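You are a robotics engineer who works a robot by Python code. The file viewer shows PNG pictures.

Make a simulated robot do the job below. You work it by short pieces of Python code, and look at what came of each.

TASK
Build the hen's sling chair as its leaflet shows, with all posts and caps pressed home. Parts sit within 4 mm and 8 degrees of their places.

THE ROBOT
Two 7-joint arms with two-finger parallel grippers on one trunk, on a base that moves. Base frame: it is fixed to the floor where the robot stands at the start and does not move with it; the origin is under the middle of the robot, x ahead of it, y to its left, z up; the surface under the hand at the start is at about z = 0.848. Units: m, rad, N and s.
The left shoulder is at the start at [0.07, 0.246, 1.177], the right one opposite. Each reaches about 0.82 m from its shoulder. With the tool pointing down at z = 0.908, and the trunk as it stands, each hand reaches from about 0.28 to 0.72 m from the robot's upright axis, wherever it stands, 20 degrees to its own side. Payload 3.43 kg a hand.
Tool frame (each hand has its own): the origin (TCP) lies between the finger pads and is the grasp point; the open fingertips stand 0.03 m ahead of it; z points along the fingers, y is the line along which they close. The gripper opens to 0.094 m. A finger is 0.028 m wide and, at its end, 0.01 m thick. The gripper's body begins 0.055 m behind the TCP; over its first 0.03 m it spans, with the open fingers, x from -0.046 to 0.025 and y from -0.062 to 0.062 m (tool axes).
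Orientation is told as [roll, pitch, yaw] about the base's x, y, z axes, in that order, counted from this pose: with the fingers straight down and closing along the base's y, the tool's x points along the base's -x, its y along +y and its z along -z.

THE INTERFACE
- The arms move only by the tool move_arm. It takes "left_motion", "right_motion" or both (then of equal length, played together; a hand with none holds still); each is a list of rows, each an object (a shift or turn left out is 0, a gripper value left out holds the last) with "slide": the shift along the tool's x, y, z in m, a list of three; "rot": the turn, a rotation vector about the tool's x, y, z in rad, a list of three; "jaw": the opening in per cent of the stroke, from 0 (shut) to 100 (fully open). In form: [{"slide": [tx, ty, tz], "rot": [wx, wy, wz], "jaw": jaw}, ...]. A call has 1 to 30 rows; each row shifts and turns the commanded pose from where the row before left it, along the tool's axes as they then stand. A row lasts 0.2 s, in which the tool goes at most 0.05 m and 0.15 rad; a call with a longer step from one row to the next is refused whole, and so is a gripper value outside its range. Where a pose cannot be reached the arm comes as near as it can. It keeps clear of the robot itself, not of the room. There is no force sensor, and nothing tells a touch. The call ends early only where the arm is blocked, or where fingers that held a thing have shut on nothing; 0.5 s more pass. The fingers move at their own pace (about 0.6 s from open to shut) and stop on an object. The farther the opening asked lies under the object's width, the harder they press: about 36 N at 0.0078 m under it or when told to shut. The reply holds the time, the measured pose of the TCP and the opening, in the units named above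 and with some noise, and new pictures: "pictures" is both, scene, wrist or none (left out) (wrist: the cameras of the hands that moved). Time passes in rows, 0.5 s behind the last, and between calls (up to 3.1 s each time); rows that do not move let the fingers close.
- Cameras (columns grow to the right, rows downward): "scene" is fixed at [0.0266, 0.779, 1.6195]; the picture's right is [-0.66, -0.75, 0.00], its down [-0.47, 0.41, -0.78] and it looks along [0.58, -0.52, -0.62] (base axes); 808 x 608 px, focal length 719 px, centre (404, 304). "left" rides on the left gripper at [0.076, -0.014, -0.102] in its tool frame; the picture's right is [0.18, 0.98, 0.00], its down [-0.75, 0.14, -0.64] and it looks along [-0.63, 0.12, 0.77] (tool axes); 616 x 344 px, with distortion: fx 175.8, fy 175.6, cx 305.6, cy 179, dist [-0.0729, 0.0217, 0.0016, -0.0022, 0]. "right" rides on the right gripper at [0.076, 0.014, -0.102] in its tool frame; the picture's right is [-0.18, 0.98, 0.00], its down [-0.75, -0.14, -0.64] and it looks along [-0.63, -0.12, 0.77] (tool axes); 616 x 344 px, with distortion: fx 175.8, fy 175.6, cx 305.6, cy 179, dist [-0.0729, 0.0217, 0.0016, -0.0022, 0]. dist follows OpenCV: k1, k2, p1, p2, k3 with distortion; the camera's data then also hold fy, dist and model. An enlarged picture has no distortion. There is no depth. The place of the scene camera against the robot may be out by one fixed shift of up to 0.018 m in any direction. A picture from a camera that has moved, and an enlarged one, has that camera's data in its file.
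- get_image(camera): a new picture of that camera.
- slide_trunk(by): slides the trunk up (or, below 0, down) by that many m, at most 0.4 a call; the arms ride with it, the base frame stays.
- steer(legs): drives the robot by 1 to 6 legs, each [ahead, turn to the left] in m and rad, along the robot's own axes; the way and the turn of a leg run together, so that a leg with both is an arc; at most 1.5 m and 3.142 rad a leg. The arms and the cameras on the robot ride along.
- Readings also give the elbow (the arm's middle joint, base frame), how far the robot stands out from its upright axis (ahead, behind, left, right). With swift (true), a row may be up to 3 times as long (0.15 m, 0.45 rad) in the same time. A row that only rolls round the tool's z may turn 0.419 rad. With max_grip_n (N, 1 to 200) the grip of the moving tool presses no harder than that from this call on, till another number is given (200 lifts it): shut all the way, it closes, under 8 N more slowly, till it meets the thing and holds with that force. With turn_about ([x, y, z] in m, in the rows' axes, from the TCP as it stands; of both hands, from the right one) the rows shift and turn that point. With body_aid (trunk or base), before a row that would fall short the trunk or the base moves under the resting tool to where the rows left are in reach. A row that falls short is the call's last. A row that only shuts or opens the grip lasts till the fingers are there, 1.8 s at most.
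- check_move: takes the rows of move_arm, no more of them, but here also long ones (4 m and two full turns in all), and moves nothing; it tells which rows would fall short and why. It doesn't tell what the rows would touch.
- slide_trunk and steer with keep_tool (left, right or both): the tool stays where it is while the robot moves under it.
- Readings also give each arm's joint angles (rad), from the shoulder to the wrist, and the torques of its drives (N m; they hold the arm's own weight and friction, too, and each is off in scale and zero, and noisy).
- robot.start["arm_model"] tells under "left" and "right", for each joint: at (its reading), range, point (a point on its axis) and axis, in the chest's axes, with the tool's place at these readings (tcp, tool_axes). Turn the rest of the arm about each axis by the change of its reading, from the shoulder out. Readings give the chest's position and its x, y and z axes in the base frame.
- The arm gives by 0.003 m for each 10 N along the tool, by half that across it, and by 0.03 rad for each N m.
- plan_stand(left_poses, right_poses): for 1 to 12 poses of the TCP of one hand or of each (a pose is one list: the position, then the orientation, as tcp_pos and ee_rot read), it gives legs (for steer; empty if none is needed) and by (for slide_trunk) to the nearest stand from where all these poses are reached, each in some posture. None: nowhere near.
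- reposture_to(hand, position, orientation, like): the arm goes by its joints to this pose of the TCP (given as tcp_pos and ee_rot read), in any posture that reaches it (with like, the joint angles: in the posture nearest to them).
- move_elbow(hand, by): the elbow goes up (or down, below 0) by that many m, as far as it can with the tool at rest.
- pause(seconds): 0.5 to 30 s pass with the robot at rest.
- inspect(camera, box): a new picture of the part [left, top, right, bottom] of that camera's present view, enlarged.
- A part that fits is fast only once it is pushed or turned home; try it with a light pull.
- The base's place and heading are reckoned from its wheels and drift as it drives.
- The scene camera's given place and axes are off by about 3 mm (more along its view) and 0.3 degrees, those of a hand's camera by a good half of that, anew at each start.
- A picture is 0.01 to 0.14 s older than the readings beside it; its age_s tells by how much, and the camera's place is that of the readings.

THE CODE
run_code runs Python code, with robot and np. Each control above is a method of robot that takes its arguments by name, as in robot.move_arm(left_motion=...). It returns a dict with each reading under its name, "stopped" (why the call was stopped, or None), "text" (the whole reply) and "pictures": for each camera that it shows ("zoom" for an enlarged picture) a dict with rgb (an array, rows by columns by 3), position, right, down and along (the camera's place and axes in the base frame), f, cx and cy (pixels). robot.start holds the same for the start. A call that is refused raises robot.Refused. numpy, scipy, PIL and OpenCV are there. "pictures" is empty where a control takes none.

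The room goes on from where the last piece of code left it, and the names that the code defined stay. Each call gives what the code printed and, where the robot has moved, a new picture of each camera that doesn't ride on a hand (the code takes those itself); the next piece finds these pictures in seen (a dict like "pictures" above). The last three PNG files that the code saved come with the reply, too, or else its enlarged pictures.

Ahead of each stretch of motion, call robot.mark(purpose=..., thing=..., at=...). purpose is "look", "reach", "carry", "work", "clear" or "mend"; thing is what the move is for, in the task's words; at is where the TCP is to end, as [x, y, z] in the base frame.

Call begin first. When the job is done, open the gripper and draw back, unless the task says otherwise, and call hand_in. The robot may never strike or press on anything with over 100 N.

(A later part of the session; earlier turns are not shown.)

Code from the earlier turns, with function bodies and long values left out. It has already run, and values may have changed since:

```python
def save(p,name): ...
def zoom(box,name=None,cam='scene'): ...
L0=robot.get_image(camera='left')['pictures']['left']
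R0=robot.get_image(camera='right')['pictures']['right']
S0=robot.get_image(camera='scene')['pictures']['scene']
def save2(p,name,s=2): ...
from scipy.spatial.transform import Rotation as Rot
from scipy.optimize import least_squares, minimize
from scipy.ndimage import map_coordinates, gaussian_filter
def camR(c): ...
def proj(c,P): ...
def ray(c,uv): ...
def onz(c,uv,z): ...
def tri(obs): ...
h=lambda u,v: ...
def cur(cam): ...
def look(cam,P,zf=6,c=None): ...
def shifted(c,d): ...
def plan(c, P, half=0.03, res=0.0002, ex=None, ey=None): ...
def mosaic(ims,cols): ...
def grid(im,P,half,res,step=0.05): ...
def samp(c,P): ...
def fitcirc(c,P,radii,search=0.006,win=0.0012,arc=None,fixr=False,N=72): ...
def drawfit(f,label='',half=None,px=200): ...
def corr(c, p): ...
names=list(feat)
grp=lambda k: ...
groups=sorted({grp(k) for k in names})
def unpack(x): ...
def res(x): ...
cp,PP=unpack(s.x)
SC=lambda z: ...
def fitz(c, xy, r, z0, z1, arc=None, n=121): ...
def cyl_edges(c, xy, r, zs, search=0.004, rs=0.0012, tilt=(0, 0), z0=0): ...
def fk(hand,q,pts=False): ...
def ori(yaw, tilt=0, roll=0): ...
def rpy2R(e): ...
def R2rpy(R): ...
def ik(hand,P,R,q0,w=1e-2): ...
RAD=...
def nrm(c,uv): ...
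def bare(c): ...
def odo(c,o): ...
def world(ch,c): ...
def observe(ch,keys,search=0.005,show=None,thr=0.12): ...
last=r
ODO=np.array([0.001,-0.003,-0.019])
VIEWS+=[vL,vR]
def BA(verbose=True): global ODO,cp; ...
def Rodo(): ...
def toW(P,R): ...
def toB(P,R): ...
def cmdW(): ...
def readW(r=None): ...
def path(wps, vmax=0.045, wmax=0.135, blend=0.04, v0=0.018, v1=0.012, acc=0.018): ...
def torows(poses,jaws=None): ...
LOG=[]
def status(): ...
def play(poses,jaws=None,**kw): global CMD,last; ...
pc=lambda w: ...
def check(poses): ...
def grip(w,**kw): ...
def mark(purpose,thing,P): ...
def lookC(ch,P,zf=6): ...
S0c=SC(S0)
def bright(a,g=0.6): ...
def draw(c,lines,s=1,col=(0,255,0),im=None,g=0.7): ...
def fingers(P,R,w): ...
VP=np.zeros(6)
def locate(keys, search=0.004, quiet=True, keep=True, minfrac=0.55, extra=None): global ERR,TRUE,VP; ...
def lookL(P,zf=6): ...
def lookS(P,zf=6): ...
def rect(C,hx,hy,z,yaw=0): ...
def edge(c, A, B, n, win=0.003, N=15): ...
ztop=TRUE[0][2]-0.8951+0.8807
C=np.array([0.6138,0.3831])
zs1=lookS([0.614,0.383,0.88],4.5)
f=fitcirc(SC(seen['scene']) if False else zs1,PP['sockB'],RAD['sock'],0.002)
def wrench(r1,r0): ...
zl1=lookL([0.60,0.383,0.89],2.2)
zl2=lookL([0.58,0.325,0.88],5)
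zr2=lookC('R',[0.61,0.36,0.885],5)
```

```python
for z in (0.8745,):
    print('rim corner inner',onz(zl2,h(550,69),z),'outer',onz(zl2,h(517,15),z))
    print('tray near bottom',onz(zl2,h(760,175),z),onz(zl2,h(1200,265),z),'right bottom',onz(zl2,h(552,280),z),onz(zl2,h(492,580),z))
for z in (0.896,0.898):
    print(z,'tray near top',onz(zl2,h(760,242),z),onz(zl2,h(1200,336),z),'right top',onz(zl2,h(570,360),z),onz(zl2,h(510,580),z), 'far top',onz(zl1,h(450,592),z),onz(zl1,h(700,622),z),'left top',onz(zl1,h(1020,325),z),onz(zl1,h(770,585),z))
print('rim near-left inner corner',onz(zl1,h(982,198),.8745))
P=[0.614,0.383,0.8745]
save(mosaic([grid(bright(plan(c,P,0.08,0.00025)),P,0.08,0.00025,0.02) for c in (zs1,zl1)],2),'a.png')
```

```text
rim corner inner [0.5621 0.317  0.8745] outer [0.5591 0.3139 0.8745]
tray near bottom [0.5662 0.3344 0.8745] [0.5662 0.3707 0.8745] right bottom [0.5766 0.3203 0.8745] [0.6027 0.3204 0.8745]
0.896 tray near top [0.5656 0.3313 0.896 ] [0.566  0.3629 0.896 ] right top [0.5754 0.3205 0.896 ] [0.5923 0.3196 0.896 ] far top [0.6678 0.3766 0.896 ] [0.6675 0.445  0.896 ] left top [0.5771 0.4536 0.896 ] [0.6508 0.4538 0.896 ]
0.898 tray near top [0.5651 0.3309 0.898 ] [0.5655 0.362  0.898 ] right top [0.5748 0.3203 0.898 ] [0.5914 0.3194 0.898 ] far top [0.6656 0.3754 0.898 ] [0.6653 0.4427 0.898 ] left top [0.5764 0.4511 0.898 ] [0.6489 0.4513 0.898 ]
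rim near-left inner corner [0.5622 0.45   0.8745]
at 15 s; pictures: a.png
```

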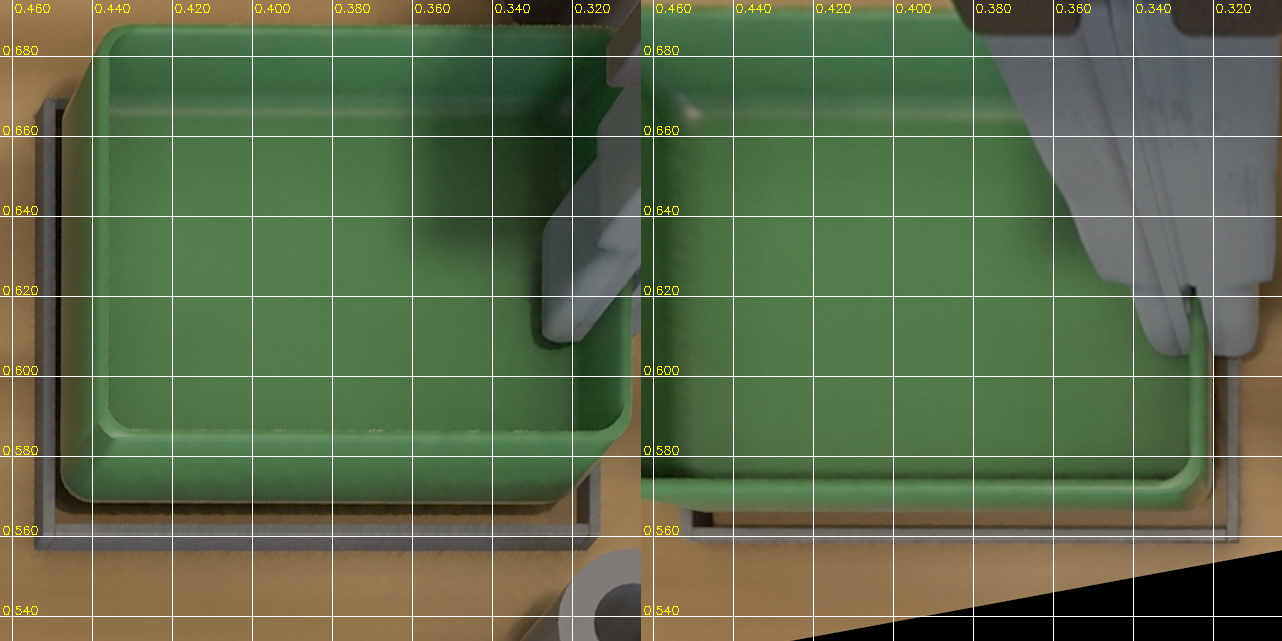

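```python
mark('mend','green tray',[0.6126,0.3175,0.9075])
R_=ori(0)
play([(np.array(p),R_) for p in ([0.6135,0.318,0.9135],[0.6126,0.3175,0.9135],[0.6126,0.3175,0.9105],[0.6126,0.3175,0.9078])])
zs1=lookS([0.614,0.383,0.88],4.5); save(zs1,'a.png')
```

```text
t 15.7 stop None | tcp [0.6128 0.3183 0.9092] read-cmd mm [0.2 0.8 1.4] mrad [ 0.   2.  -0.7] grip 0.0018 
   q [2.635, 0.569, -0.895, 1.866, 0.325, -0.632, -0.363] tau [7.7, -10.43, -0.42, -4.52, -0.07, 0.12, -0.07] chest 1.176
at 16 s; pictures: scene, a.png
```

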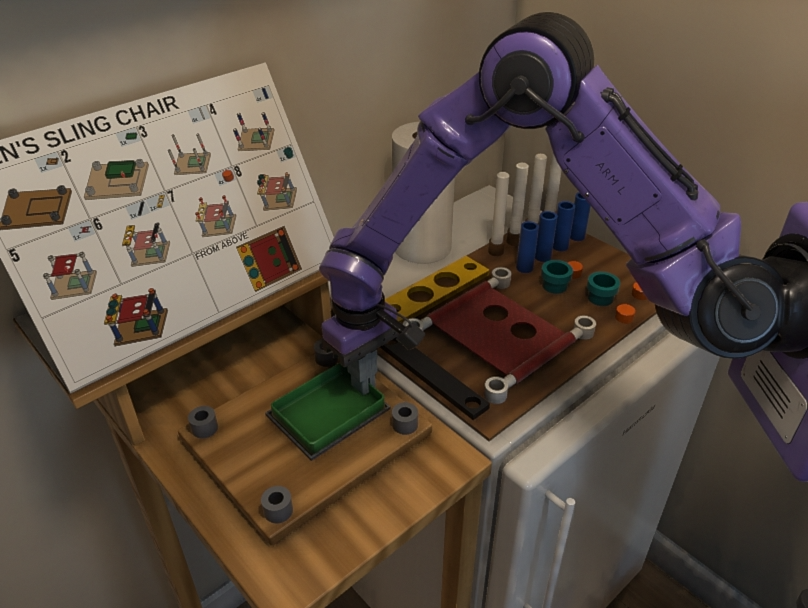

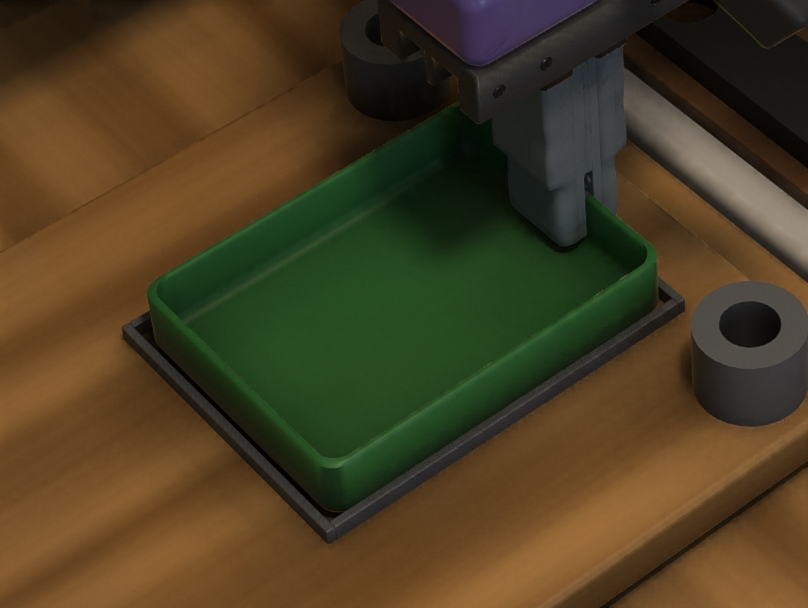

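```python
import inspect as _i
def BA(verbose=True):
    global cp,ODO,S0c
    nv=len(VIEWS); ng=len(groups)
    def unpack(x):
        c={ch:x[6*i:6*i+6] for i,ch in enumerate('SLR')}; o=x[18:21]; zs=dict(zip(groups,x[21:21+ng])); i=21+ng
        xy=x[i:i+2*len(names)].reshape(-1,2); vp=x[i+2*len(names):].reshape(-1,6)
        return c,o,{k:np.r_[xy[i],zs[grp(k)]] for i,k in enumerate(names)},vp
    def res(x):
        c_,o,Q,vp=unpack(x); out=[]
        for v,p in zip(VIEWS,vp):
            c=corr(corr(v['c'],c_[v['ch']]),p)
            if v['ep'] and v['ch']!='S': c=odo(c,o)
            M=camR(c)
            for k,uv in v['obs'].items():
                if k not in Q: continue
                q=M@(Q[k]-c['position']); out+=list((q[:2]/q[2]-uv)*q[2]/(0.0005 if k.startswith('cap') else 0.0001))
            w=100 if v['ch']=='S' else 1
            out+=list(w*p[:3]/0.0007)+list(w*p[3:]/0.0025)
        out+=list(c_['S'][:3]/0.01)+list(c_['S'][3:]/0.005)
        for ch in 'LR': out+=list(c_[ch][:3]/0.0017)+list(c_[ch][3:]/0.003)
        return np.array(out)
    x0=np.r_[cp['S'],cp['L'],cp['R'],ODO,[np.mean([PP[k][2] for k in names if grp(k)==g]) for g in groups],np.array([PP[k][:2] for k in names]).ravel(),np.zeros(6*nv)]
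    s=least_squares(res,x0,x_scale=1e-3,loss='soft_l1'); cp,ODO,Q,vp=unpack(s.x)
    if verbose:
        print(np.std(s.fun),np.abs(s.fun).max(),cp,ODO); print(vp*1e3)
        for k in names: print(k,Q[k],((Q[k]-PP[k])*1e3).round(1))
    PP.update(Q); S0c=SC(S0); return vp
vp=BA()
for k in 'ABD':
    f=fitcirc(lookS(PP['sock'+k]),PP['sock'+k],RAD['sock'],0.002); print(k,(f['P']-PP['sock'+k])*1e3,f['r'])
for k,r,z0,z1 in [('sockA',.0181,.855,.885),('ring2',.0166,.84,.87),('sl1',.0155,.84,.87),('cap1',.0149,.84,.865),('cup1',.0265,.86,.89)]:
    print(k,r,fitz(lookS(PP[k]*[1,1,0]+[0,0,z0+.01]),PP[k],r,z0,z1)[0])
zs_=lookS([0.74,-0.18,0.95],4.5)
for i in range(4):
    xy=np.array([PP['sl1'][0]+0.0698,PP['sl%d'%(i+1)][1]]); PP['post%d'%(i+1)]=np.r_[xy,1.02]
    e=cyl_edges(zs_,xy,0.0106,[.93,.96,.98,1.0],0.003,0.0005); print(i,xy,[(round(float(q['off']*1e3),2),round(float(q['r']*1e3),2)) for q in e],fitz(zs_,xy,0.0106,1.0,1.025)[:2])
zr_=lookS([0.84,0,1.08],6)
P0=onz(S0c,(424,135),1.085); print(P0)
f=fitcirc(zr_,P0,[0.054],0.005,0.004); print(f['P'],f['r'],f['med']); print(fitz(lookS([0.84,0,0.86],5),f['P'],f['r'][0],0.82,0.88))
print('ledge',tri([(S0c,(355,262)),(corr(L0,cp['L']),h(499,386)),(corr(R0,cp['R']),h(897,388))]))
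save(zs_,'a.png')
```

```text
0.4728236629820441 1.8316944351521265 {'S': array([ 0.0002, -0.0046,  0.009 , -0.0034,  0.0013,  0.0053]), 'L': array([ 0.0005, -0.0001,  0.0001, -0.0002, -0.0028, -0.0007]), 'R': array([ 0.001 , -0.0028, -0.0029, -0.0004, -0.0006, -0.0024])} [ 0.0007 -0.0006 -0.0198]
[[ 0.     -0.      0.     -0.0001  0.      0.0001]
 [-0.2433 -1.096   0.7082 -0.3872 -0.1205 -0.2892]
 [ 0.9687 -0.0358 -0.1319  1.121   0.589  -0.9866]
 [-0.3178  0.0962 -0.2971 -0.8185 -2.1108 -0.0332]
 [-0.46    0.0636 -0.8202  0.7182 -1.4551 -1.2792]
 [-0.1388 -0.3392  0.1592 -0.567   0.6303 -0.3432]
 [ 0.3904  0.1413  0.0331  0.4575  0.3915  0.9599]
 [ 0.4202  0.4263  0.0124 -0.9575 -0.4276  0.0415]]
sockA [0.524  0.5282 0.8957] [ 0.2 -0.7  0.2]
sockB [0.5236 0.3179 0.8957] [ 0.2 -0.4  0.2]
sockC [0.7038 0.3174 0.8957] [ 0.1 -0.4  0.2]
sockD [0.7043 0.5276 0.8957] [ 0.1 -0.7  0.2]
ring1 [ 0.4851 -0.0368  0.8789] [ 0.3 -0.   0.3]
ring2 [0.4854 0.1736 0.8789] [ 0.3 -0.3  0.3]
ring3 [ 0.6654 -0.0372  0.8789] [ 0.1 -0.   0.3]
ring4 [0.6656 0.1732 0.8789] [ 0.1 -0.3  0.3]
sl1 [ 0.6663 -0.1027  0.9471] [0.1 0.1 0.2]
sl2 [ 0.6664 -0.1539  0.9471] [0.1 0.1 0.2]
sl3 [ 0.6664 -0.2049  0.9471] [0.1 0.2 0.2]
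sl4 [ 0.6665 -0.2561  0.9471] [0.1 0.2 0.2]
cup1 [ 0.5204 -0.1312  0.8949] [0.3 0.1 0.2]
cup2 [ 0.5951 -0.1003  0.8949] [0.2 0.1 0.2]
cap1 [ 0.4625 -0.1175  0.8739] [0.3 0.1 0.3]
cap2 [ 0.4803 -0.191   0.8739] [0.3 0.2 0.3]
cap3 [ 0.5962 -0.1539  0.8739] [0.2 0.1 0.3]
cap4 [0.7386 0.2111 0.8739] [ 0.  -0.3  0.3]
yh1 [ 0.7251 -0.0211  0.8688] [ 0.1 -0.   0.3]
yh2 [0.7271 0.1591 0.8688] [ 0.  -0.2  0.3]
yc1 [0.7257 0.038  0.8688] [ 0.1 -0.1  0.3]
yc2 [0.7265 0.1001 0.8688] [ 0.  -0.2  0.3]
bh1 [0.4909 0.2165 0.8685] [ 0.3 -0.3  0.2]
bh2 [0.6712 0.2146 0.8685] [ 0.1 -0.3  0.2]
A [-0.0292 -0.0266  0.    ] [0.018  0.0094]
B [-0.019  -0.0369  0.    ] [0.018  0.0094]
D [-0.0243 -0.0207  0.    ] [0.018  0.0094]
sockA 0.0181 (np.float64(0.8698), 21.6)
ring2 0.0166 (np.float64(0.8568), 23.6)
sl1 0.0155 (np.float64(0.857), 21.8)
cap1 0.0149 (np.float64(0.8571), 19.1)
cup1 0.0265 (np.float64(0.8808), 22.3)
0 [ 0.7361 -0.1027] [(0.2, 10.65), (0.18, 10.67), (-0.07, 10.97), (0.2, 10.75)] [(np.float64(1.0177), 20.8), (np.float64(1.0212), 3.7)]
1 [ 0.7361 -0.1539] [(0.23, 10.57), (0.33, 10.72), (0.33, 10.72), (0.33, 10.72)] [(np.float64(1.0177), 23.9), (np.float64(1.0212), 4.4)]
2 [ 0.7361 -0.2049] [(0.33, 10.77), (0.35, 10.75), (0.33, 10.72), (0.35, 10.75)] [(np.float64(1.0177), 22.5), (np.float64(1.0212), 4.9)]
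3 [ 0.7361 -0.2561] [(0.48, 10.77), (0.48, 10.77), (-0.07, 10.12), (-0.12, 10.12)] [(np.float64(1.02), 1.7), (np.float64(1.0208), 1.7)]
[ 0.8419 -0.0123  1.085 ]
[ 0.8393 -0.0118  1.085 ] [0.0558] 0.2596401375486099
[(np.float64(0.858), 7.1), (np.float64(0.8595), 4.2), (np.float64(0.861), 3.6), (np.float64(0.8555), 3.5)]
ledge (array([0.749 , 0.2213, 0.9822]), array([0.002 , 0.0034, 0.0017]))
at 16 s; pictures: a.png
```

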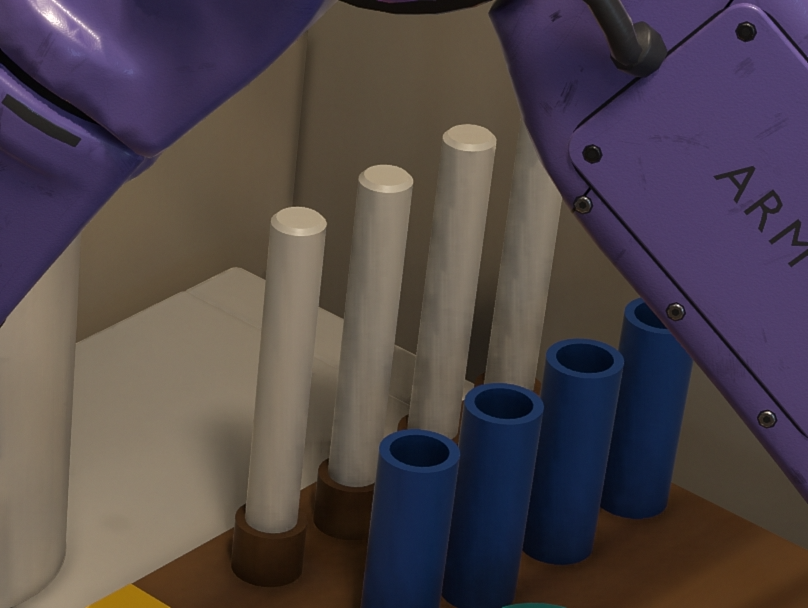

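```python
for i in range(4): PP['post%d'%(i+1)][0]=0.7365
def go(ps,jaws=None,**kw):
    t=robot.check_move(left_motion=torows(ps)[0])
    if 'every row is in reach' not in t['text']: raise RuntimeError(t['text'])
    return play(ps,jaws,**kw)
P,R=cmdW()
mark('clear','green tray',P+[0,0,0.06])
grip(0.02)
G=PP['post1']*[1,1,0]+[0,0,0.992]
mark('reach','first post',G)
ps=path([(P+[0,0,0.10],R,0.06),(G+[-0.015,0.01,0.105],ori(0),0.04),(G+[0,0,0.065],ori(0),0.02),(G+[0,0,0.02],ori(0))])
print(np.array([p for p,_ in ps]))
go(ps,{3:pc(0.036)})
save2(cur('left'),'a.png')
locate(['sl1','sl2','sl3','sl4','ring3','yh1','yc1','yc2'],quiet=False)
```

```text
t 16.2 stop None | tcp [0.6127 0.3178 0.9094] read-cmd mm [-0.2 -0.4  1.6] mrad [ 0.   2.  -0.7] grip 0.0201 
   q [2.637, 0.567, -0.897, 1.868, 0.325, -0.632, -0.363] tau [7.38, -10.25, -0.16, -4.69, 0.02, 0.02, 0.01] chest 1.176
[[ 0.6129  0.3182  0.925 ]
 [ 0.6129  0.3182  0.959 ]
 [ 0.6167  0.3037  0.9987]
 [ 0.6264  0.267   1.0188]
 [ 0.6373  0.2259  1.0278]
 [ 0.6482  0.1847  1.0368]
 [ 0.6591  0.1435  1.0457]
 [ 0.67    0.1023  1.0547]
 [ 0.6808  0.0611  1.0636]
 [ 0.6917  0.0199  1.0726]
 [ 0.7026 -0.0213  1.0815]
 [ 0.7136 -0.0625  1.0902]
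 [ 0.7284 -0.0973  1.0785]
 [ 0.7361 -0.1025  1.0461]
 [ 0.7365 -0.1027  1.0234]
 [ 0.7365 -0.1027  1.012 ]]
t 20.0 stop None | tcp [ 0.7364 -0.1022  1.0131] read-cmd mm [-0.1  0.5  1.1] mrad [ 0.   1.  -0.8] grip 0.0359 
   q [2.157, -0.047, -0.363, 1.068, 0.742, -1.358, 0.691] tau [19.22, -1.11, -2.24, -6.73, -0.06, 0.15, -0.05] chest 1.1763
sl1 [-1.73  0.4 ] [15.53 11.44] 0.032 144 
sl2 [-1.73  0.44] [15.54 11.45] 0.032 141 
sl3 [-1.59  0.39] [15.53 11.44] 0.034 129 
sl4 [-1.64  0.41] [15.46 11.42] 0.041 92 
ring3 [-1.77  0.61] [16.55 11.61] 0.035 140 
yh1 [-1.6   0.52] [11.76] 0.038 72 
yc1 [-1.66  0.53] [23.06] 0.075 72 
yc2 [-1.75  0.5 ] [23.06] 0.09 72 
located by ['sl1', 'sl2', 'sl3', 'sl4', 'ring3', 'yh1', 'yc1', 'yc2'] res 0.9 true [ 0.738  -0.1026  1.013 ] true-cmd mm [1.5 0.1 1. ] mrad [-0.3  0.6 -1. ]
at 20 s; pictures: scene, a.png
```

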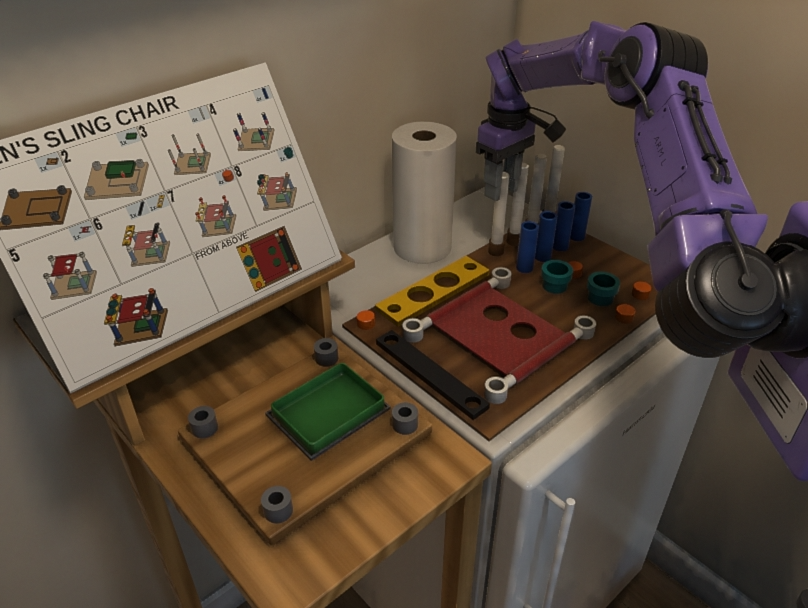

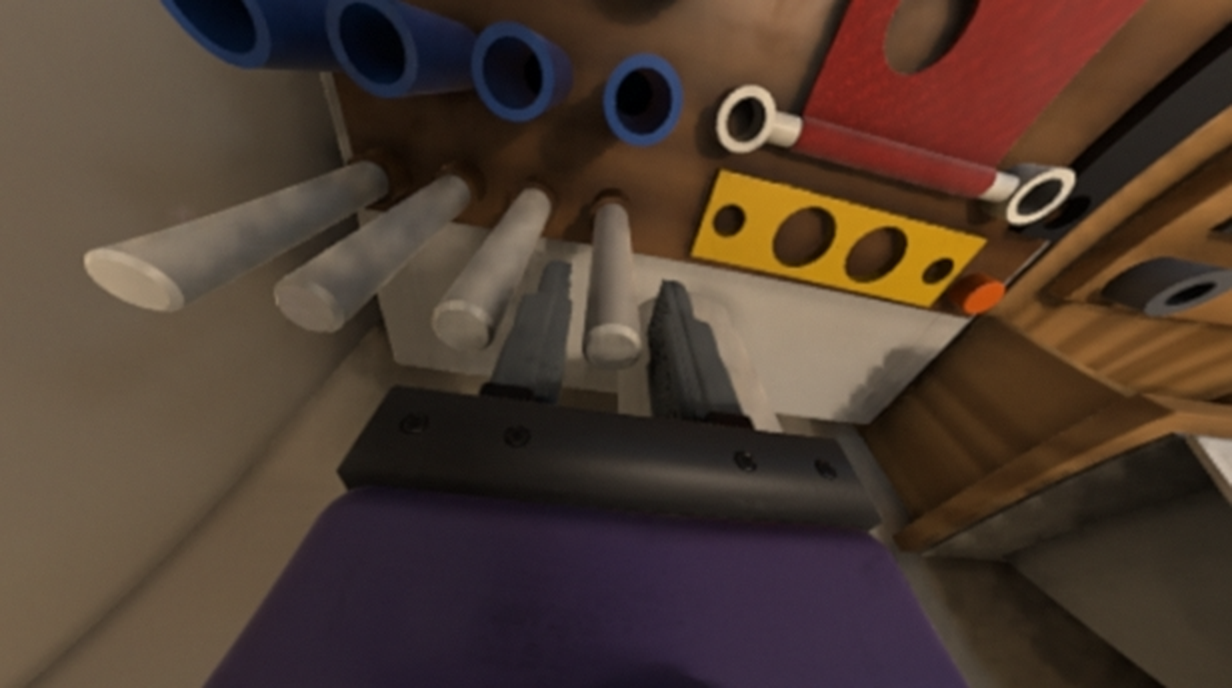

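```python
RAD['post']=[0.0085]
ims=[]
for i in range(4):
    k='post%d'%(i+1); z=lookL(PP[k],4); f=fitcirc(z,PP[k],[0.0085],0.001,0.0007); e=cyl_edges(lookL(PP[k]-[0,0,.03],2.5),PP[k],0.0107,[.94,.97,1.0],0.002,0.0005)
    print(k,f['P'],f['r'],round(f['med'],3),e[0]['n'],[(round(float(q['off']*1e3),2),round(float(q['r']*1e3),2)) for q in e]); ims.append(drawfit(f,k,px=300))
save(mosaic(ims,4),'a.png')
```

```text
post1 [ 0.7361 -0.1026  1.02  ] [0.0087] 0.055 [-0.1798  0.9837  0.    ] [(0.07, 10.67), (-0.03, 10.52), (-0.28, 10.23)]
post2 [ 0.7363 -0.1537  1.02  ] [0.0087] 0.082 [0.4391 0.8984 0.    ] [(-0.03, 10.89), (0.05, 10.86), (-0.28, 10.54)]
post3 [ 0.7364 -0.2048  1.02  ] [0.0087] 0.041 [0.7571 0.6534 0.    ] [(-0.43, 10.43), (-0.03, 10.88), (0.02, 10.83)]
post4 [ 0.7365 -0.2559  1.02  ] [0.0087] 0.032 [0.8775 0.4795 0.    ] [(0.12, 10.85), (0.07, 10.8), (0.1, 10.78)]
at 20 s; pictures: a.png
```

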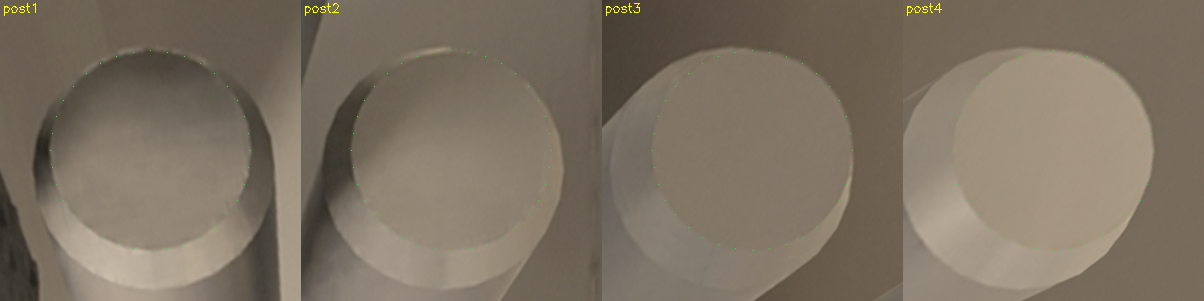

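```python
for i,p in enumerate([(0.7362,-0.1026),(0.7363,-0.1537),(0.7364,-0.2048),(0.7365,-0.2559)]): PP['post%d'%(i+1)][:2]=p
RAD['post']=[0.0087]
def aim(P,R):
    # command that brings the true tool to P,R, given the last measured error
    return (np.array(P)-ERR[0],Rot.from_rotvec(-ERR[1]).as_matrix()@R)
G=PP['post1']*[1,1,0]+[0,0,0.992]
ps=path([aim(G,ori(0))]); play(ps+[ps[-1]],{len(ps):0})
locate(['sl1','sl2','sl3','ring3','yh1','yc1','yc2','post3','post4'])
save2(cur('left'),'a.png')
def held(P): return TRUE[1].T@(np.array(P)-TRUE[0])
TIP=held(PP['post1']*[1,1,0]+[0,0,0.857]); AX=TRUE[1].T@[0,0,1.]; print(TIP,AX)
for c in (lookL([.736,-.1026,.94],3),lookS([.736,-.1026,.94],6)):
    e=cyl_edges(c,PP['post1'],0.0107,[.89,.91,.93,.95],0.002,0.0005); print(e[0]['n'],[(round(float(q['off']*1e3),2),round(float(q['r']*1e3),2)) for q in e])
```

```text
t 21.3 stop None | tcp [ 0.7349 -0.1038  0.9913] read-cmd mm [ 0.3 -1.1  0.3] mrad [ 0.7  1.6 -1.8] grip 0.0202 
   q [2.129, -0.051, -0.358, 1.087, 0.733, -1.304, 0.668] tau [18.23, -0.06, -2.1, -7.07, 0.06, 0.02, 0.04] chest 1.1763
located by ['sl1', 'sl2', 'sl3', 'ring3', 'yh1', 'yc1', 'yc2', 'post3', 'post4'] res 0.8 true [ 0.7366 -0.1034  0.9929] true-cmd mm [ 1.9 -0.8  2. ] mrad [ 2.1  0.9 -2.9]
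[0.0004 0.0005 0.1359] [ 0.0003  0.0023 -1.    ]
[-0.1801  0.9837  0.    ] [(-0.38, 10.88), (-0.35, 10.85), (0.02, 10.38), (1.92, 11.17)]
[0.7727 0.6348 0.    ] [(0.17, 10.77), (0.2, 10.75), (0.27, 10.72), (0.3, 10.75)]
at 21 s; pictures: scene, a.png
```

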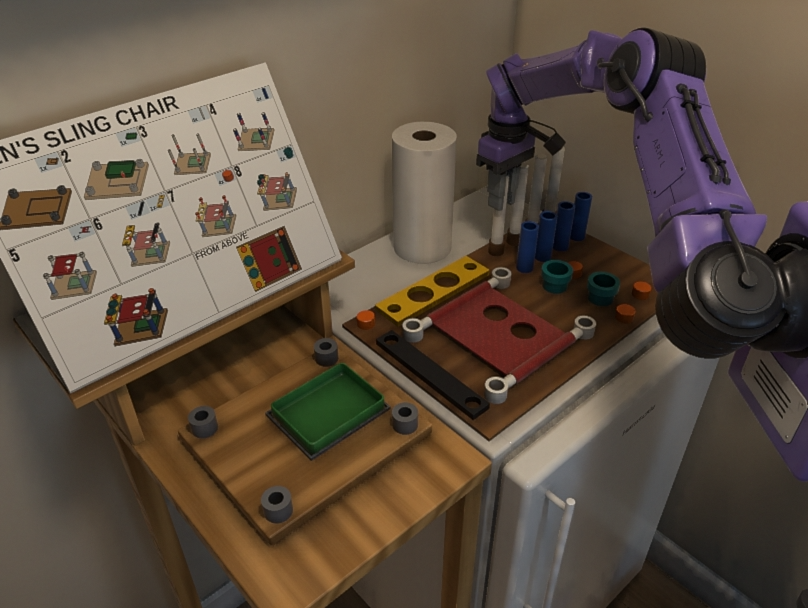

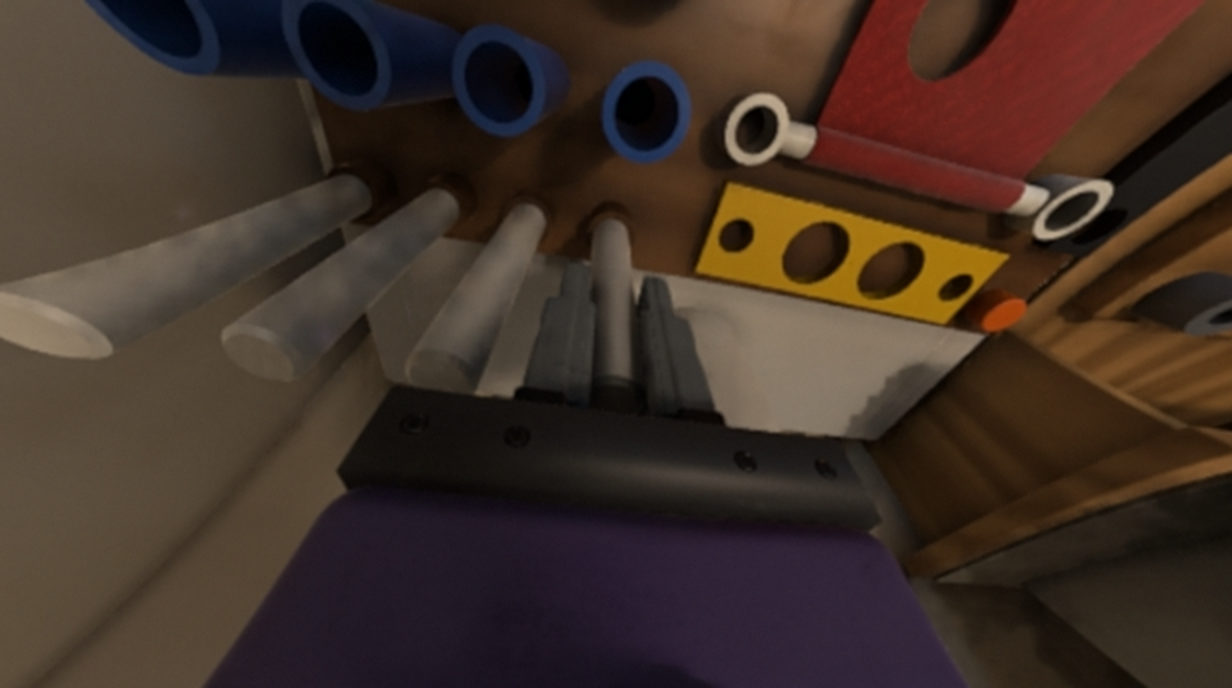

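```python
def over(Pw,R,pt): return np.array(Pw)-R@pt
P,R=cmdW(); Rt=ori(38); Ht=over(PP['sockB']+[0,0,0.006],Rt,TIP)-[0.001,0.001,0.0005]
mark('carry','first post',Ht-[0,0,0.03])
ps=path([(P+[0,0,0.075],R,0.035),(Ht+[0,0,0.03],Rt,0.02),(Ht,Rt)],v0=0.012)
print(np.array([p for p,_ in ps]))
go(ps)
save2(cur('left'),'a.png')
locate(['sockA','sockC','sockD','ring2','bh1','bh2','ring4'],quiet=False)
zl=lookL(PP['sockB']+[0,0,.02],4);zs=lookS(PP['sockB']+[0,0,.04],7)
save(draw(zl,[],2),'b.png');save(zs,'c.png')
```

```text
[[ 0.7347 -0.1027  1.0021]
 [ 0.7347 -0.1027  1.0242]
 [ 0.7314 -0.0963  1.0555]
 [ 0.7146 -0.0629  1.0661]
 [ 0.6953 -0.0247  1.0662]
 [ 0.6761  0.0135  1.0663]
 [ 0.6568  0.0518  1.0664]
 [ 0.6375  0.09    1.0665]
 [ 0.6183  0.1282  1.0666]
 [ 0.599   0.1664  1.0667]
 [ 0.5797  0.2047  1.0668]
 [ 0.5604  0.2429  1.0669]
 [ 0.5416  0.2803  1.067 ]
 [ 0.5276  0.308   1.0657]
 [ 0.5232  0.3167  1.0483]
 [ 0.5232  0.3167  1.0371]]
t 25.1 stop None | tcp [0.5231 0.3163 1.0375] read-cmd mm [-0.1 -0.4  0.4] mrad [-0.6  0.8 -0.1] grip 0.0202 
   q [2.663, 0.012, -1.241, 2.208, 0.874, -0.998, -0.072] tau [6.83, -6.71, -3.02, -5.3, 0.03, 0.1, -0.03] chest 1.1777
sockA [-0.16 -0.39] [18.06  9.31] 0.067 143 
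sockC [ 0.47 -0.65] [18.06  9.41] 0.042 142 
bh1 [-0.35 -1.04] [12.05] 0.062 72 
bh2 [ 0.36 -1.02] [11.66] 0.07 72 
ring4 [ 0.15 -1.25] [16.6  11.63] 0.036 136 
located by ['sockA', 'sockC', 'bh1', 'bh2', 'ring4'] res 0.8 true [0.5236 0.317  1.0368] true-cmd mm [ 0.4  0.3 -0.3] mrad [0.5 1.4 0.3]
at 25 s; pictures: scene, a.png, b.png, c.png
```

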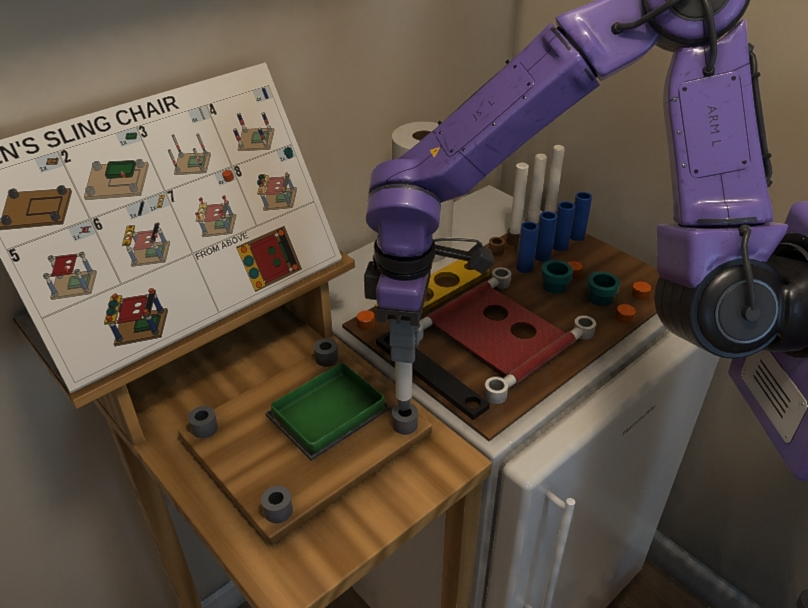

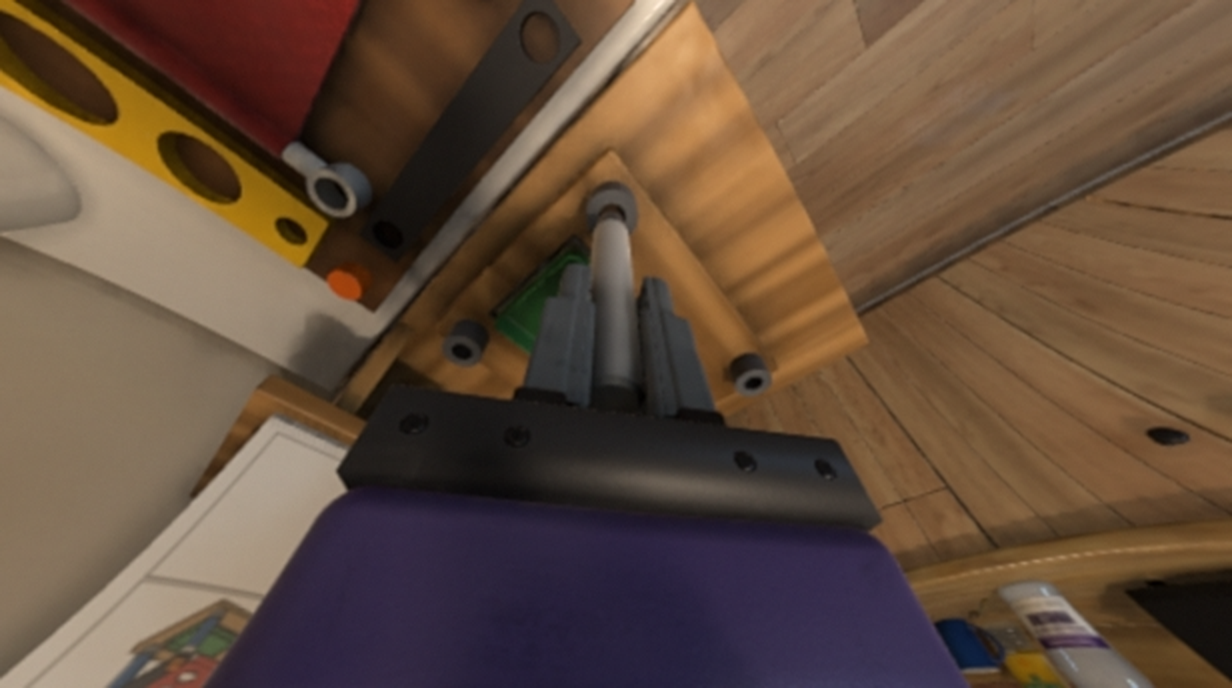

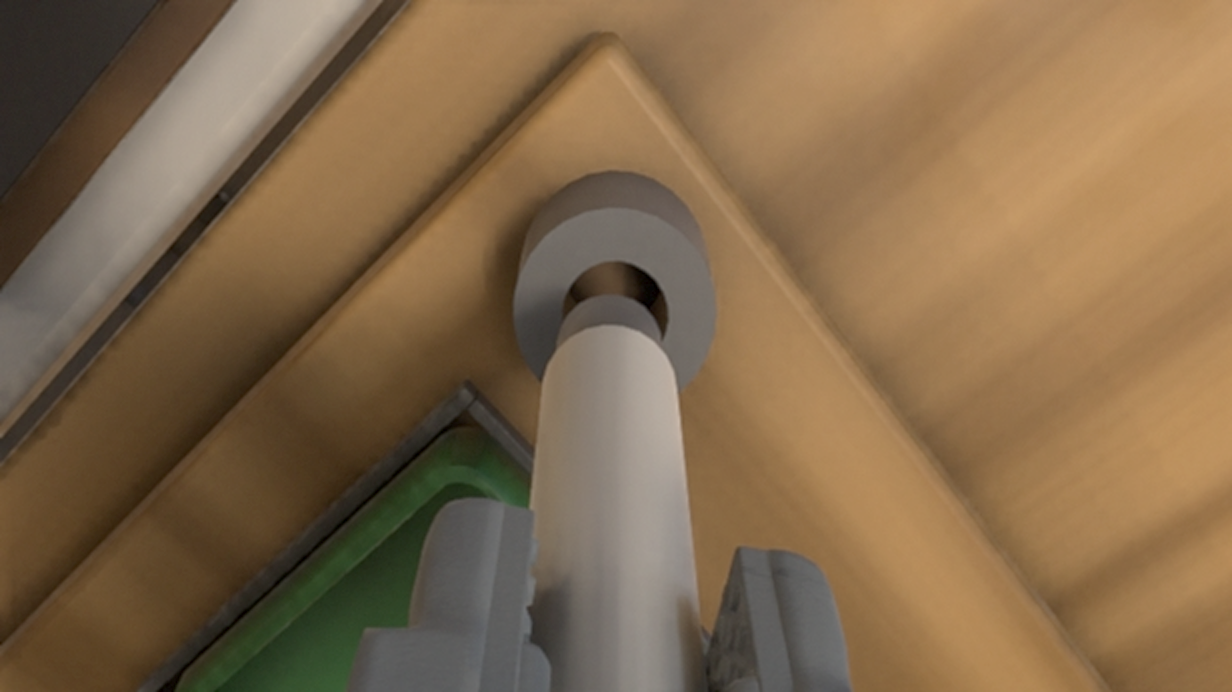

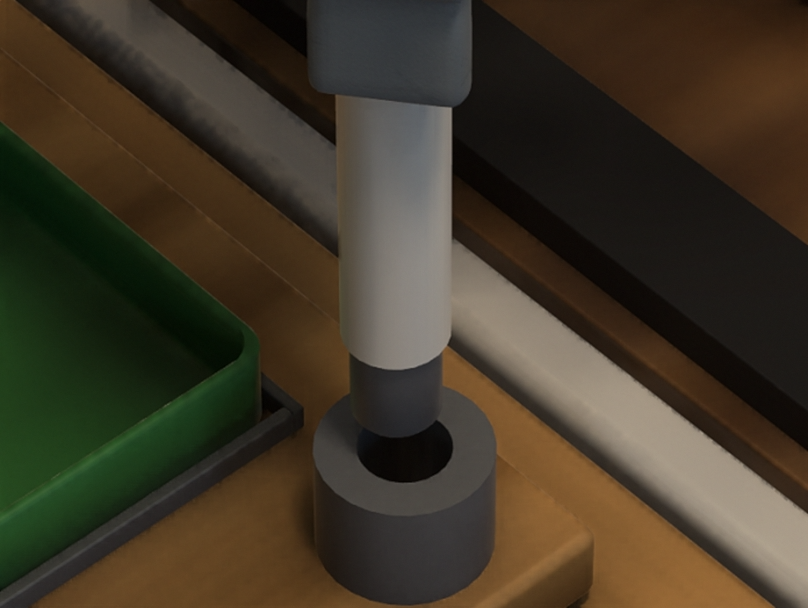

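```python
def axisfit(cams,xy,r,zs,z0,search=0.004,rs=0.0004,verbose=True):
    # axis of a near-upright cylinder from its outlines: offset at z0 and slope
    E=[]
    for c,zz in zip(cams,zs):
        e=cyl_edges(c,xy,r,zz,search,rs); E+=e
        if verbose: print('  n',e[0]['n'][:2].round(2),[(round(float(q['off']*1e3),2),round(float(q['r']*1e3),2)) for q in e])
    A=np.array([np.r_[q['n'][:2],q['n'][:2]*(q['z']-z0)] for q in E]); b=np.array([q['off'] for q in E])
    s=least_squares(lambda p:np.r_[(A@p-b)/1e-4,p[2:]/0.03],np.linalg.lstsq(A,b,rcond=None)[0],loss='cauchy',x_scale=[1e-3,1e-3,1e-2,1e-2])
    return s.x[:2],s.x[2:]
K=PP['sockB']
zr=lookC('R',K+[0,0,.04],6)
for c in (zl,zs,zr):
    f=fitcirc(c,K,RAD['sock'],0.004); print('socket',((f['P']-K)*1e3).round(2),f['r'],f['med'],f['n'])
zr=shifted(zr,K-f['P'])
zz=np.linspace(.93,.995,8)
o,sl=axisfit([zl,zs,zr],K,0.0107,[np.linspace(.93,.97,6),zz,zz],0.903); print('offset',o*1e3,'slope',sl*1e3)
print('peg',[(round(float(q['off']*1e3),2),round(float(q['r']*1e3),2)) for q in cyl_edges(zs,K,0.009,[.908,.912,.916],.004,.001)])
print('shoulder',fitz(zs,K[:2]+o+sl*.02,.0107,.91,.935)[:2],'end',fitz(zs,K[:2]+o,.009,.895,.912,(-40,40))[:2])
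save(draw(zr,[],2),'a.png'); save(bright(lookS(K+[0,0,.01],16)['rgb']),'b.png')
```

```text
socket [-0.06 -0.18  0.  ] [0.018  0.0093] 0.04132315117669032 99
socket [ 0.   -0.09  0.  ] [0.018  0.0094] 0.035001517394873255 113
socket [1.49 0.6  0.  ] [0.0182 0.0091] 0.20936212007124227 140
  n [-0.75  0.66] [(-0.97, 10.63), (-0.92, 10.63), (-0.92, 10.63), (-0.95, 10.65), (-0.95, 10.65), (-0.92, 10.63)]
  n [0.67 0.75] [(1.63, 10.67), (1.7, 10.7), (1.68, 10.67), (1.68, 10.77), (1.7, 10.8), (1.7, 10.8), (1.73, 10.77), (-1.75, 10.9)]
  n [-0.84  0.54] [(-1.02, 10.92), (-1.02, 10.82), (-4.0, 10.5), (-0.65, 10.85), (-0.77, 10.77), (3.78, 10.92), (-3.97, 10.32), (-1.0, 11.1)]
offset [1.7983 0.5529] slope [-0.6219  2.2548]
peg [(1.9, 8.55), (1.83, 8.67), (1.58, 8.92)]
shoulder [(np.float64(0.9277), 64.7), (np.float64(0.9265), 1.9)] end [(np.float64(0.9069), 43.4), (np.float64(0.8956), 1.8)]
at 25 s; pictures: a.png, b.png
```

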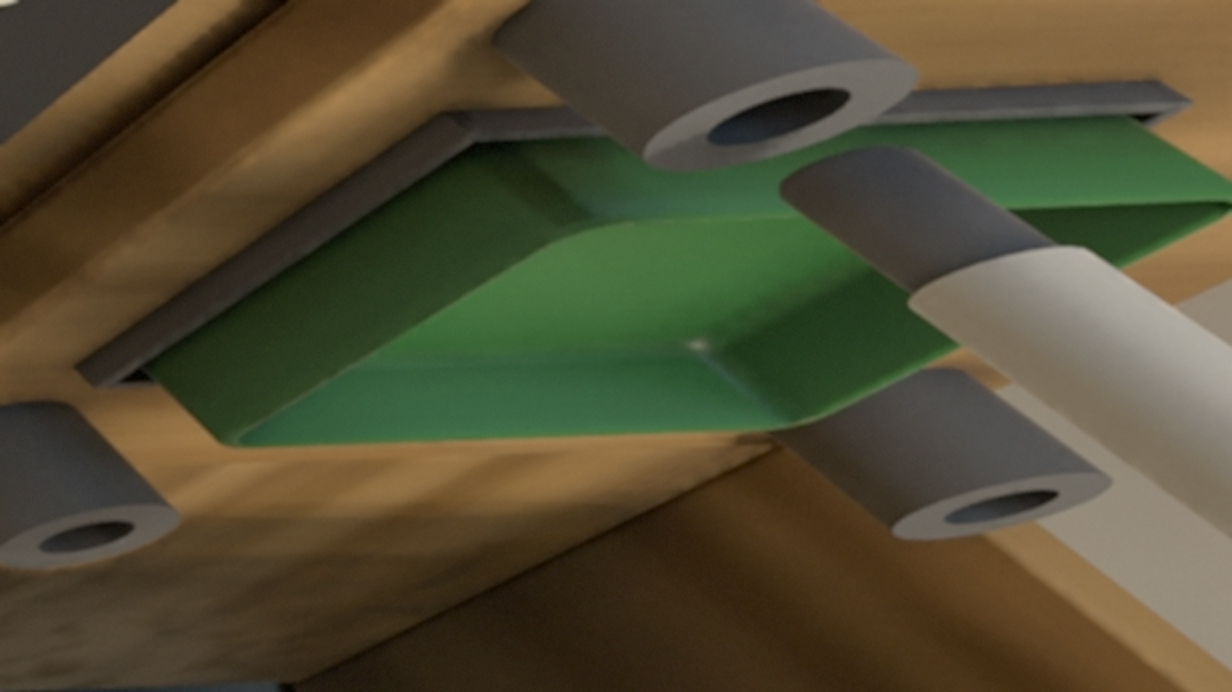

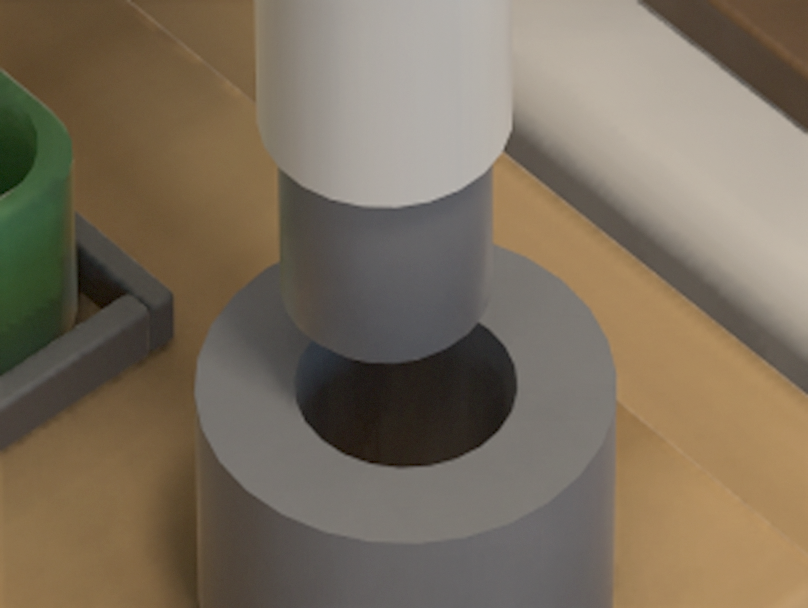

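```python
free=last
P,R=cmdW(); P1=P-[0.0018,0.0006,0]
play([(P1-[0,0,d],R) for d in (0.002,0.005,0.009,0.014,0.020)])
print(wrench(last,free))
zs=lookS(K+[0,0,.04],7); print('shoulder',fitz(zs,K,.0107,.89,.935,n=181)[:2]); save(zs,'a.png')
o,sl=axisfit([zs],K,0.0107,[np.linspace(.92,.965,6)],0.903)
```

```text
t 26.7 stop None | tcp [0.5224 0.3171 1.0181] read-cmd mm [1.1 1.  1. ] mrad [-0.6  0.8  1.9] grip 0.0202 
   q [2.653, 0.054, -1.213, 2.224, 0.88, -0.925, -0.115] tau [6.03, -5.98, -2.73, -5.68, 0.07, 0.12, -0.07] chest 1.1777
[-2.81 -1.9   2.63  0.35 -0.45  0.04]
shoulder [(np.float64(0.908), 67.0), (np.float64(0.8972), 33.3)]
  n [0.67 0.75] [(0.03, 10.77), (0.03, 10.72), (0.08, 10.72), (0.08, 10.67), (0.13, 10.77), (0.13, 10.77)]
at 27 s; pictures: scene, a.png
```

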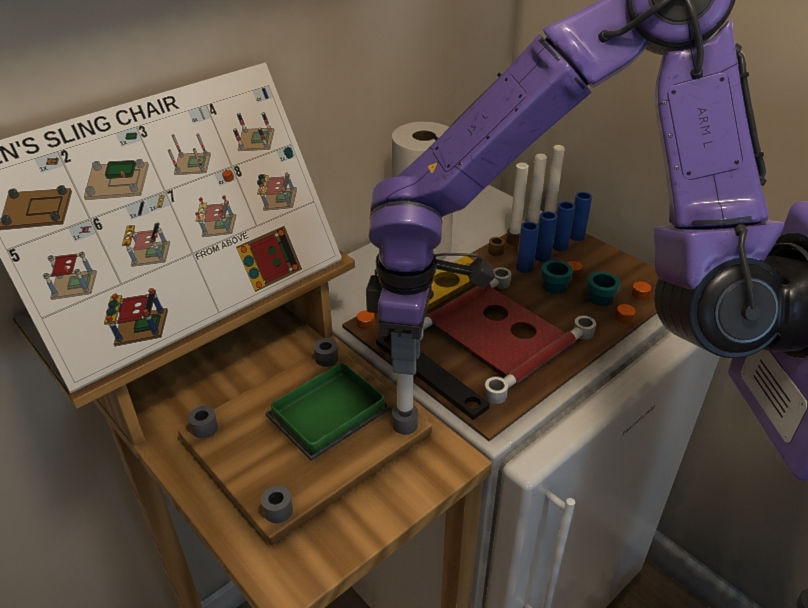

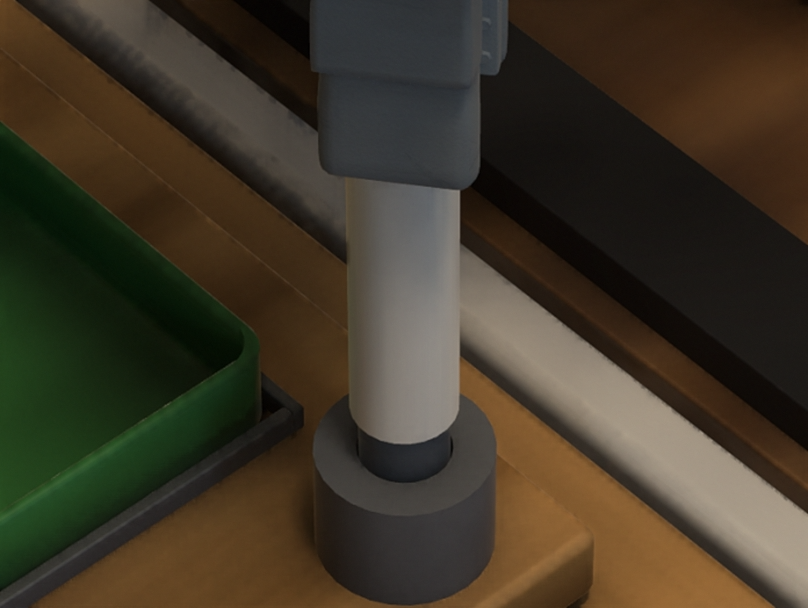

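```python
P,R=cmdW(); Zc=P[2]-0.0123
mark('work','first post',[P[0],P[1],Zc])
play([(P-[0,0,d],R) for d in (0.004,0.008,0.012,0.0155,0.0185)])
print(wrench(last,free))
zs=lookS(K+[0,0,.04],7); print('shoulder',fitz(zs,K,.0107,.89,.935,n=181)[:2]); save(zs,'a.png')
o,sl=axisfit([zs],K,0.0107,[np.linspace(.91,.955,6)],0.903)
f=fitcirc(zs,K,[0.018],0.002,arc=(50,230)); print((f['P']-K)*1e3)
```

```text
t 27.9 stop None | tcp [0.5215 0.3153 1.0059] read-cmd mm [ 0.1 -0.8  7.3] mrad [ 0.6 -0.8 -0.1] grip 0.0202 
   q [2.642, 0.091, -1.194, 2.224, 0.883, -0.876, -0.143] tau [3.59, -1.67, -1.11, -0.26, -0.26, -0.33, 0.05] chest 1.1783
[ 3.47  0.35 17.14  0.02 -0.02 -0.08]
shoulder [(np.float64(0.8958), 22.9), (np.float64(0.8975), 3.7)]
  n [0.67 0.75] [(-0.12, 10.72), (-0.1, 10.75), (-0.15, 10.75), (-0.17, 10.72), (-0.15, 10.7), (-3.6, 10.45)]
[-0.0195 -0.128   0.    ]
at 28 s; pictures: scene, a.png
```

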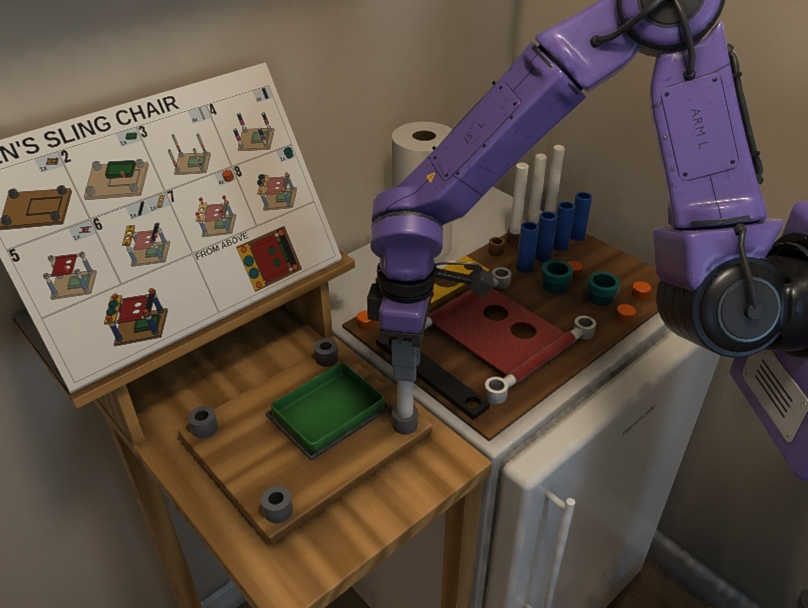

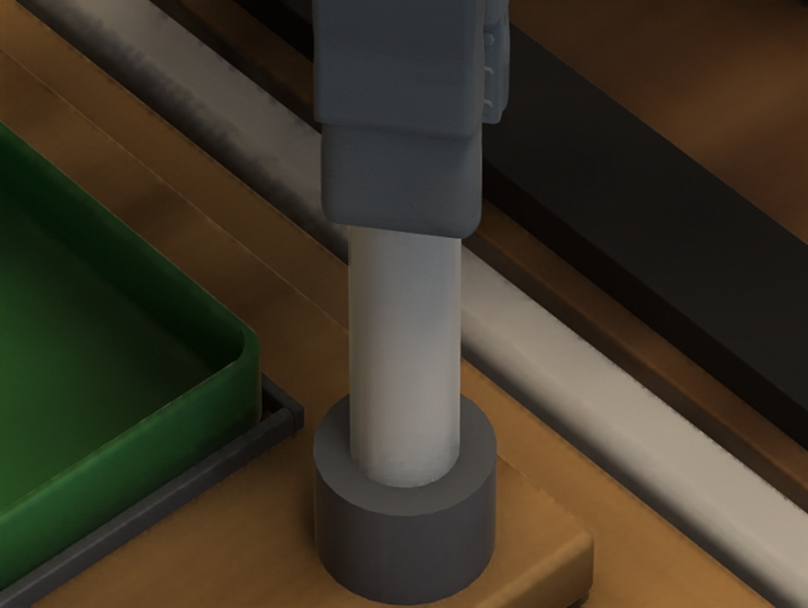

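```python
P,R=cmdW()
play([(np.r_[P[:2],z],R) for z in (Zc-0.001,Zc+0.0022)])
print(wrench(last,free))
zs=lookS(K+[0,0,.04],7); print('shoulder',fitz(zs,K,.0107,.89,.935,n=181)[:2]); save(zs,'a.png')
f=fitcirc(zs,K,[0.018],0.002,arc=(50,230)); print((f['P']-K)*1e3)
```

```text
t 28.6 stop None | tcp [0.5217 0.3155 1.0059] read-cmd mm [ 0.3 -0.6 -1.1] mrad [-0.6  0.8 -0.1] grip 0.0202 
   q [2.646, 0.082, -1.196, 2.229, 0.881, -0.88, -0.138] tau [7.59, -6.66, -3.36, -5.14, -0.02, 0.08, 0.02] chest 1.1775
[ 1.09 -0.21 -1.09  0.04  0.11 -0.04]
shoulder [(np.float64(0.8958), 24.0), (np.float64(0.8975), 4.0)]
[-0.0056 -0.1378  0.    ]
at 29 s; pictures: scene, a.png
```

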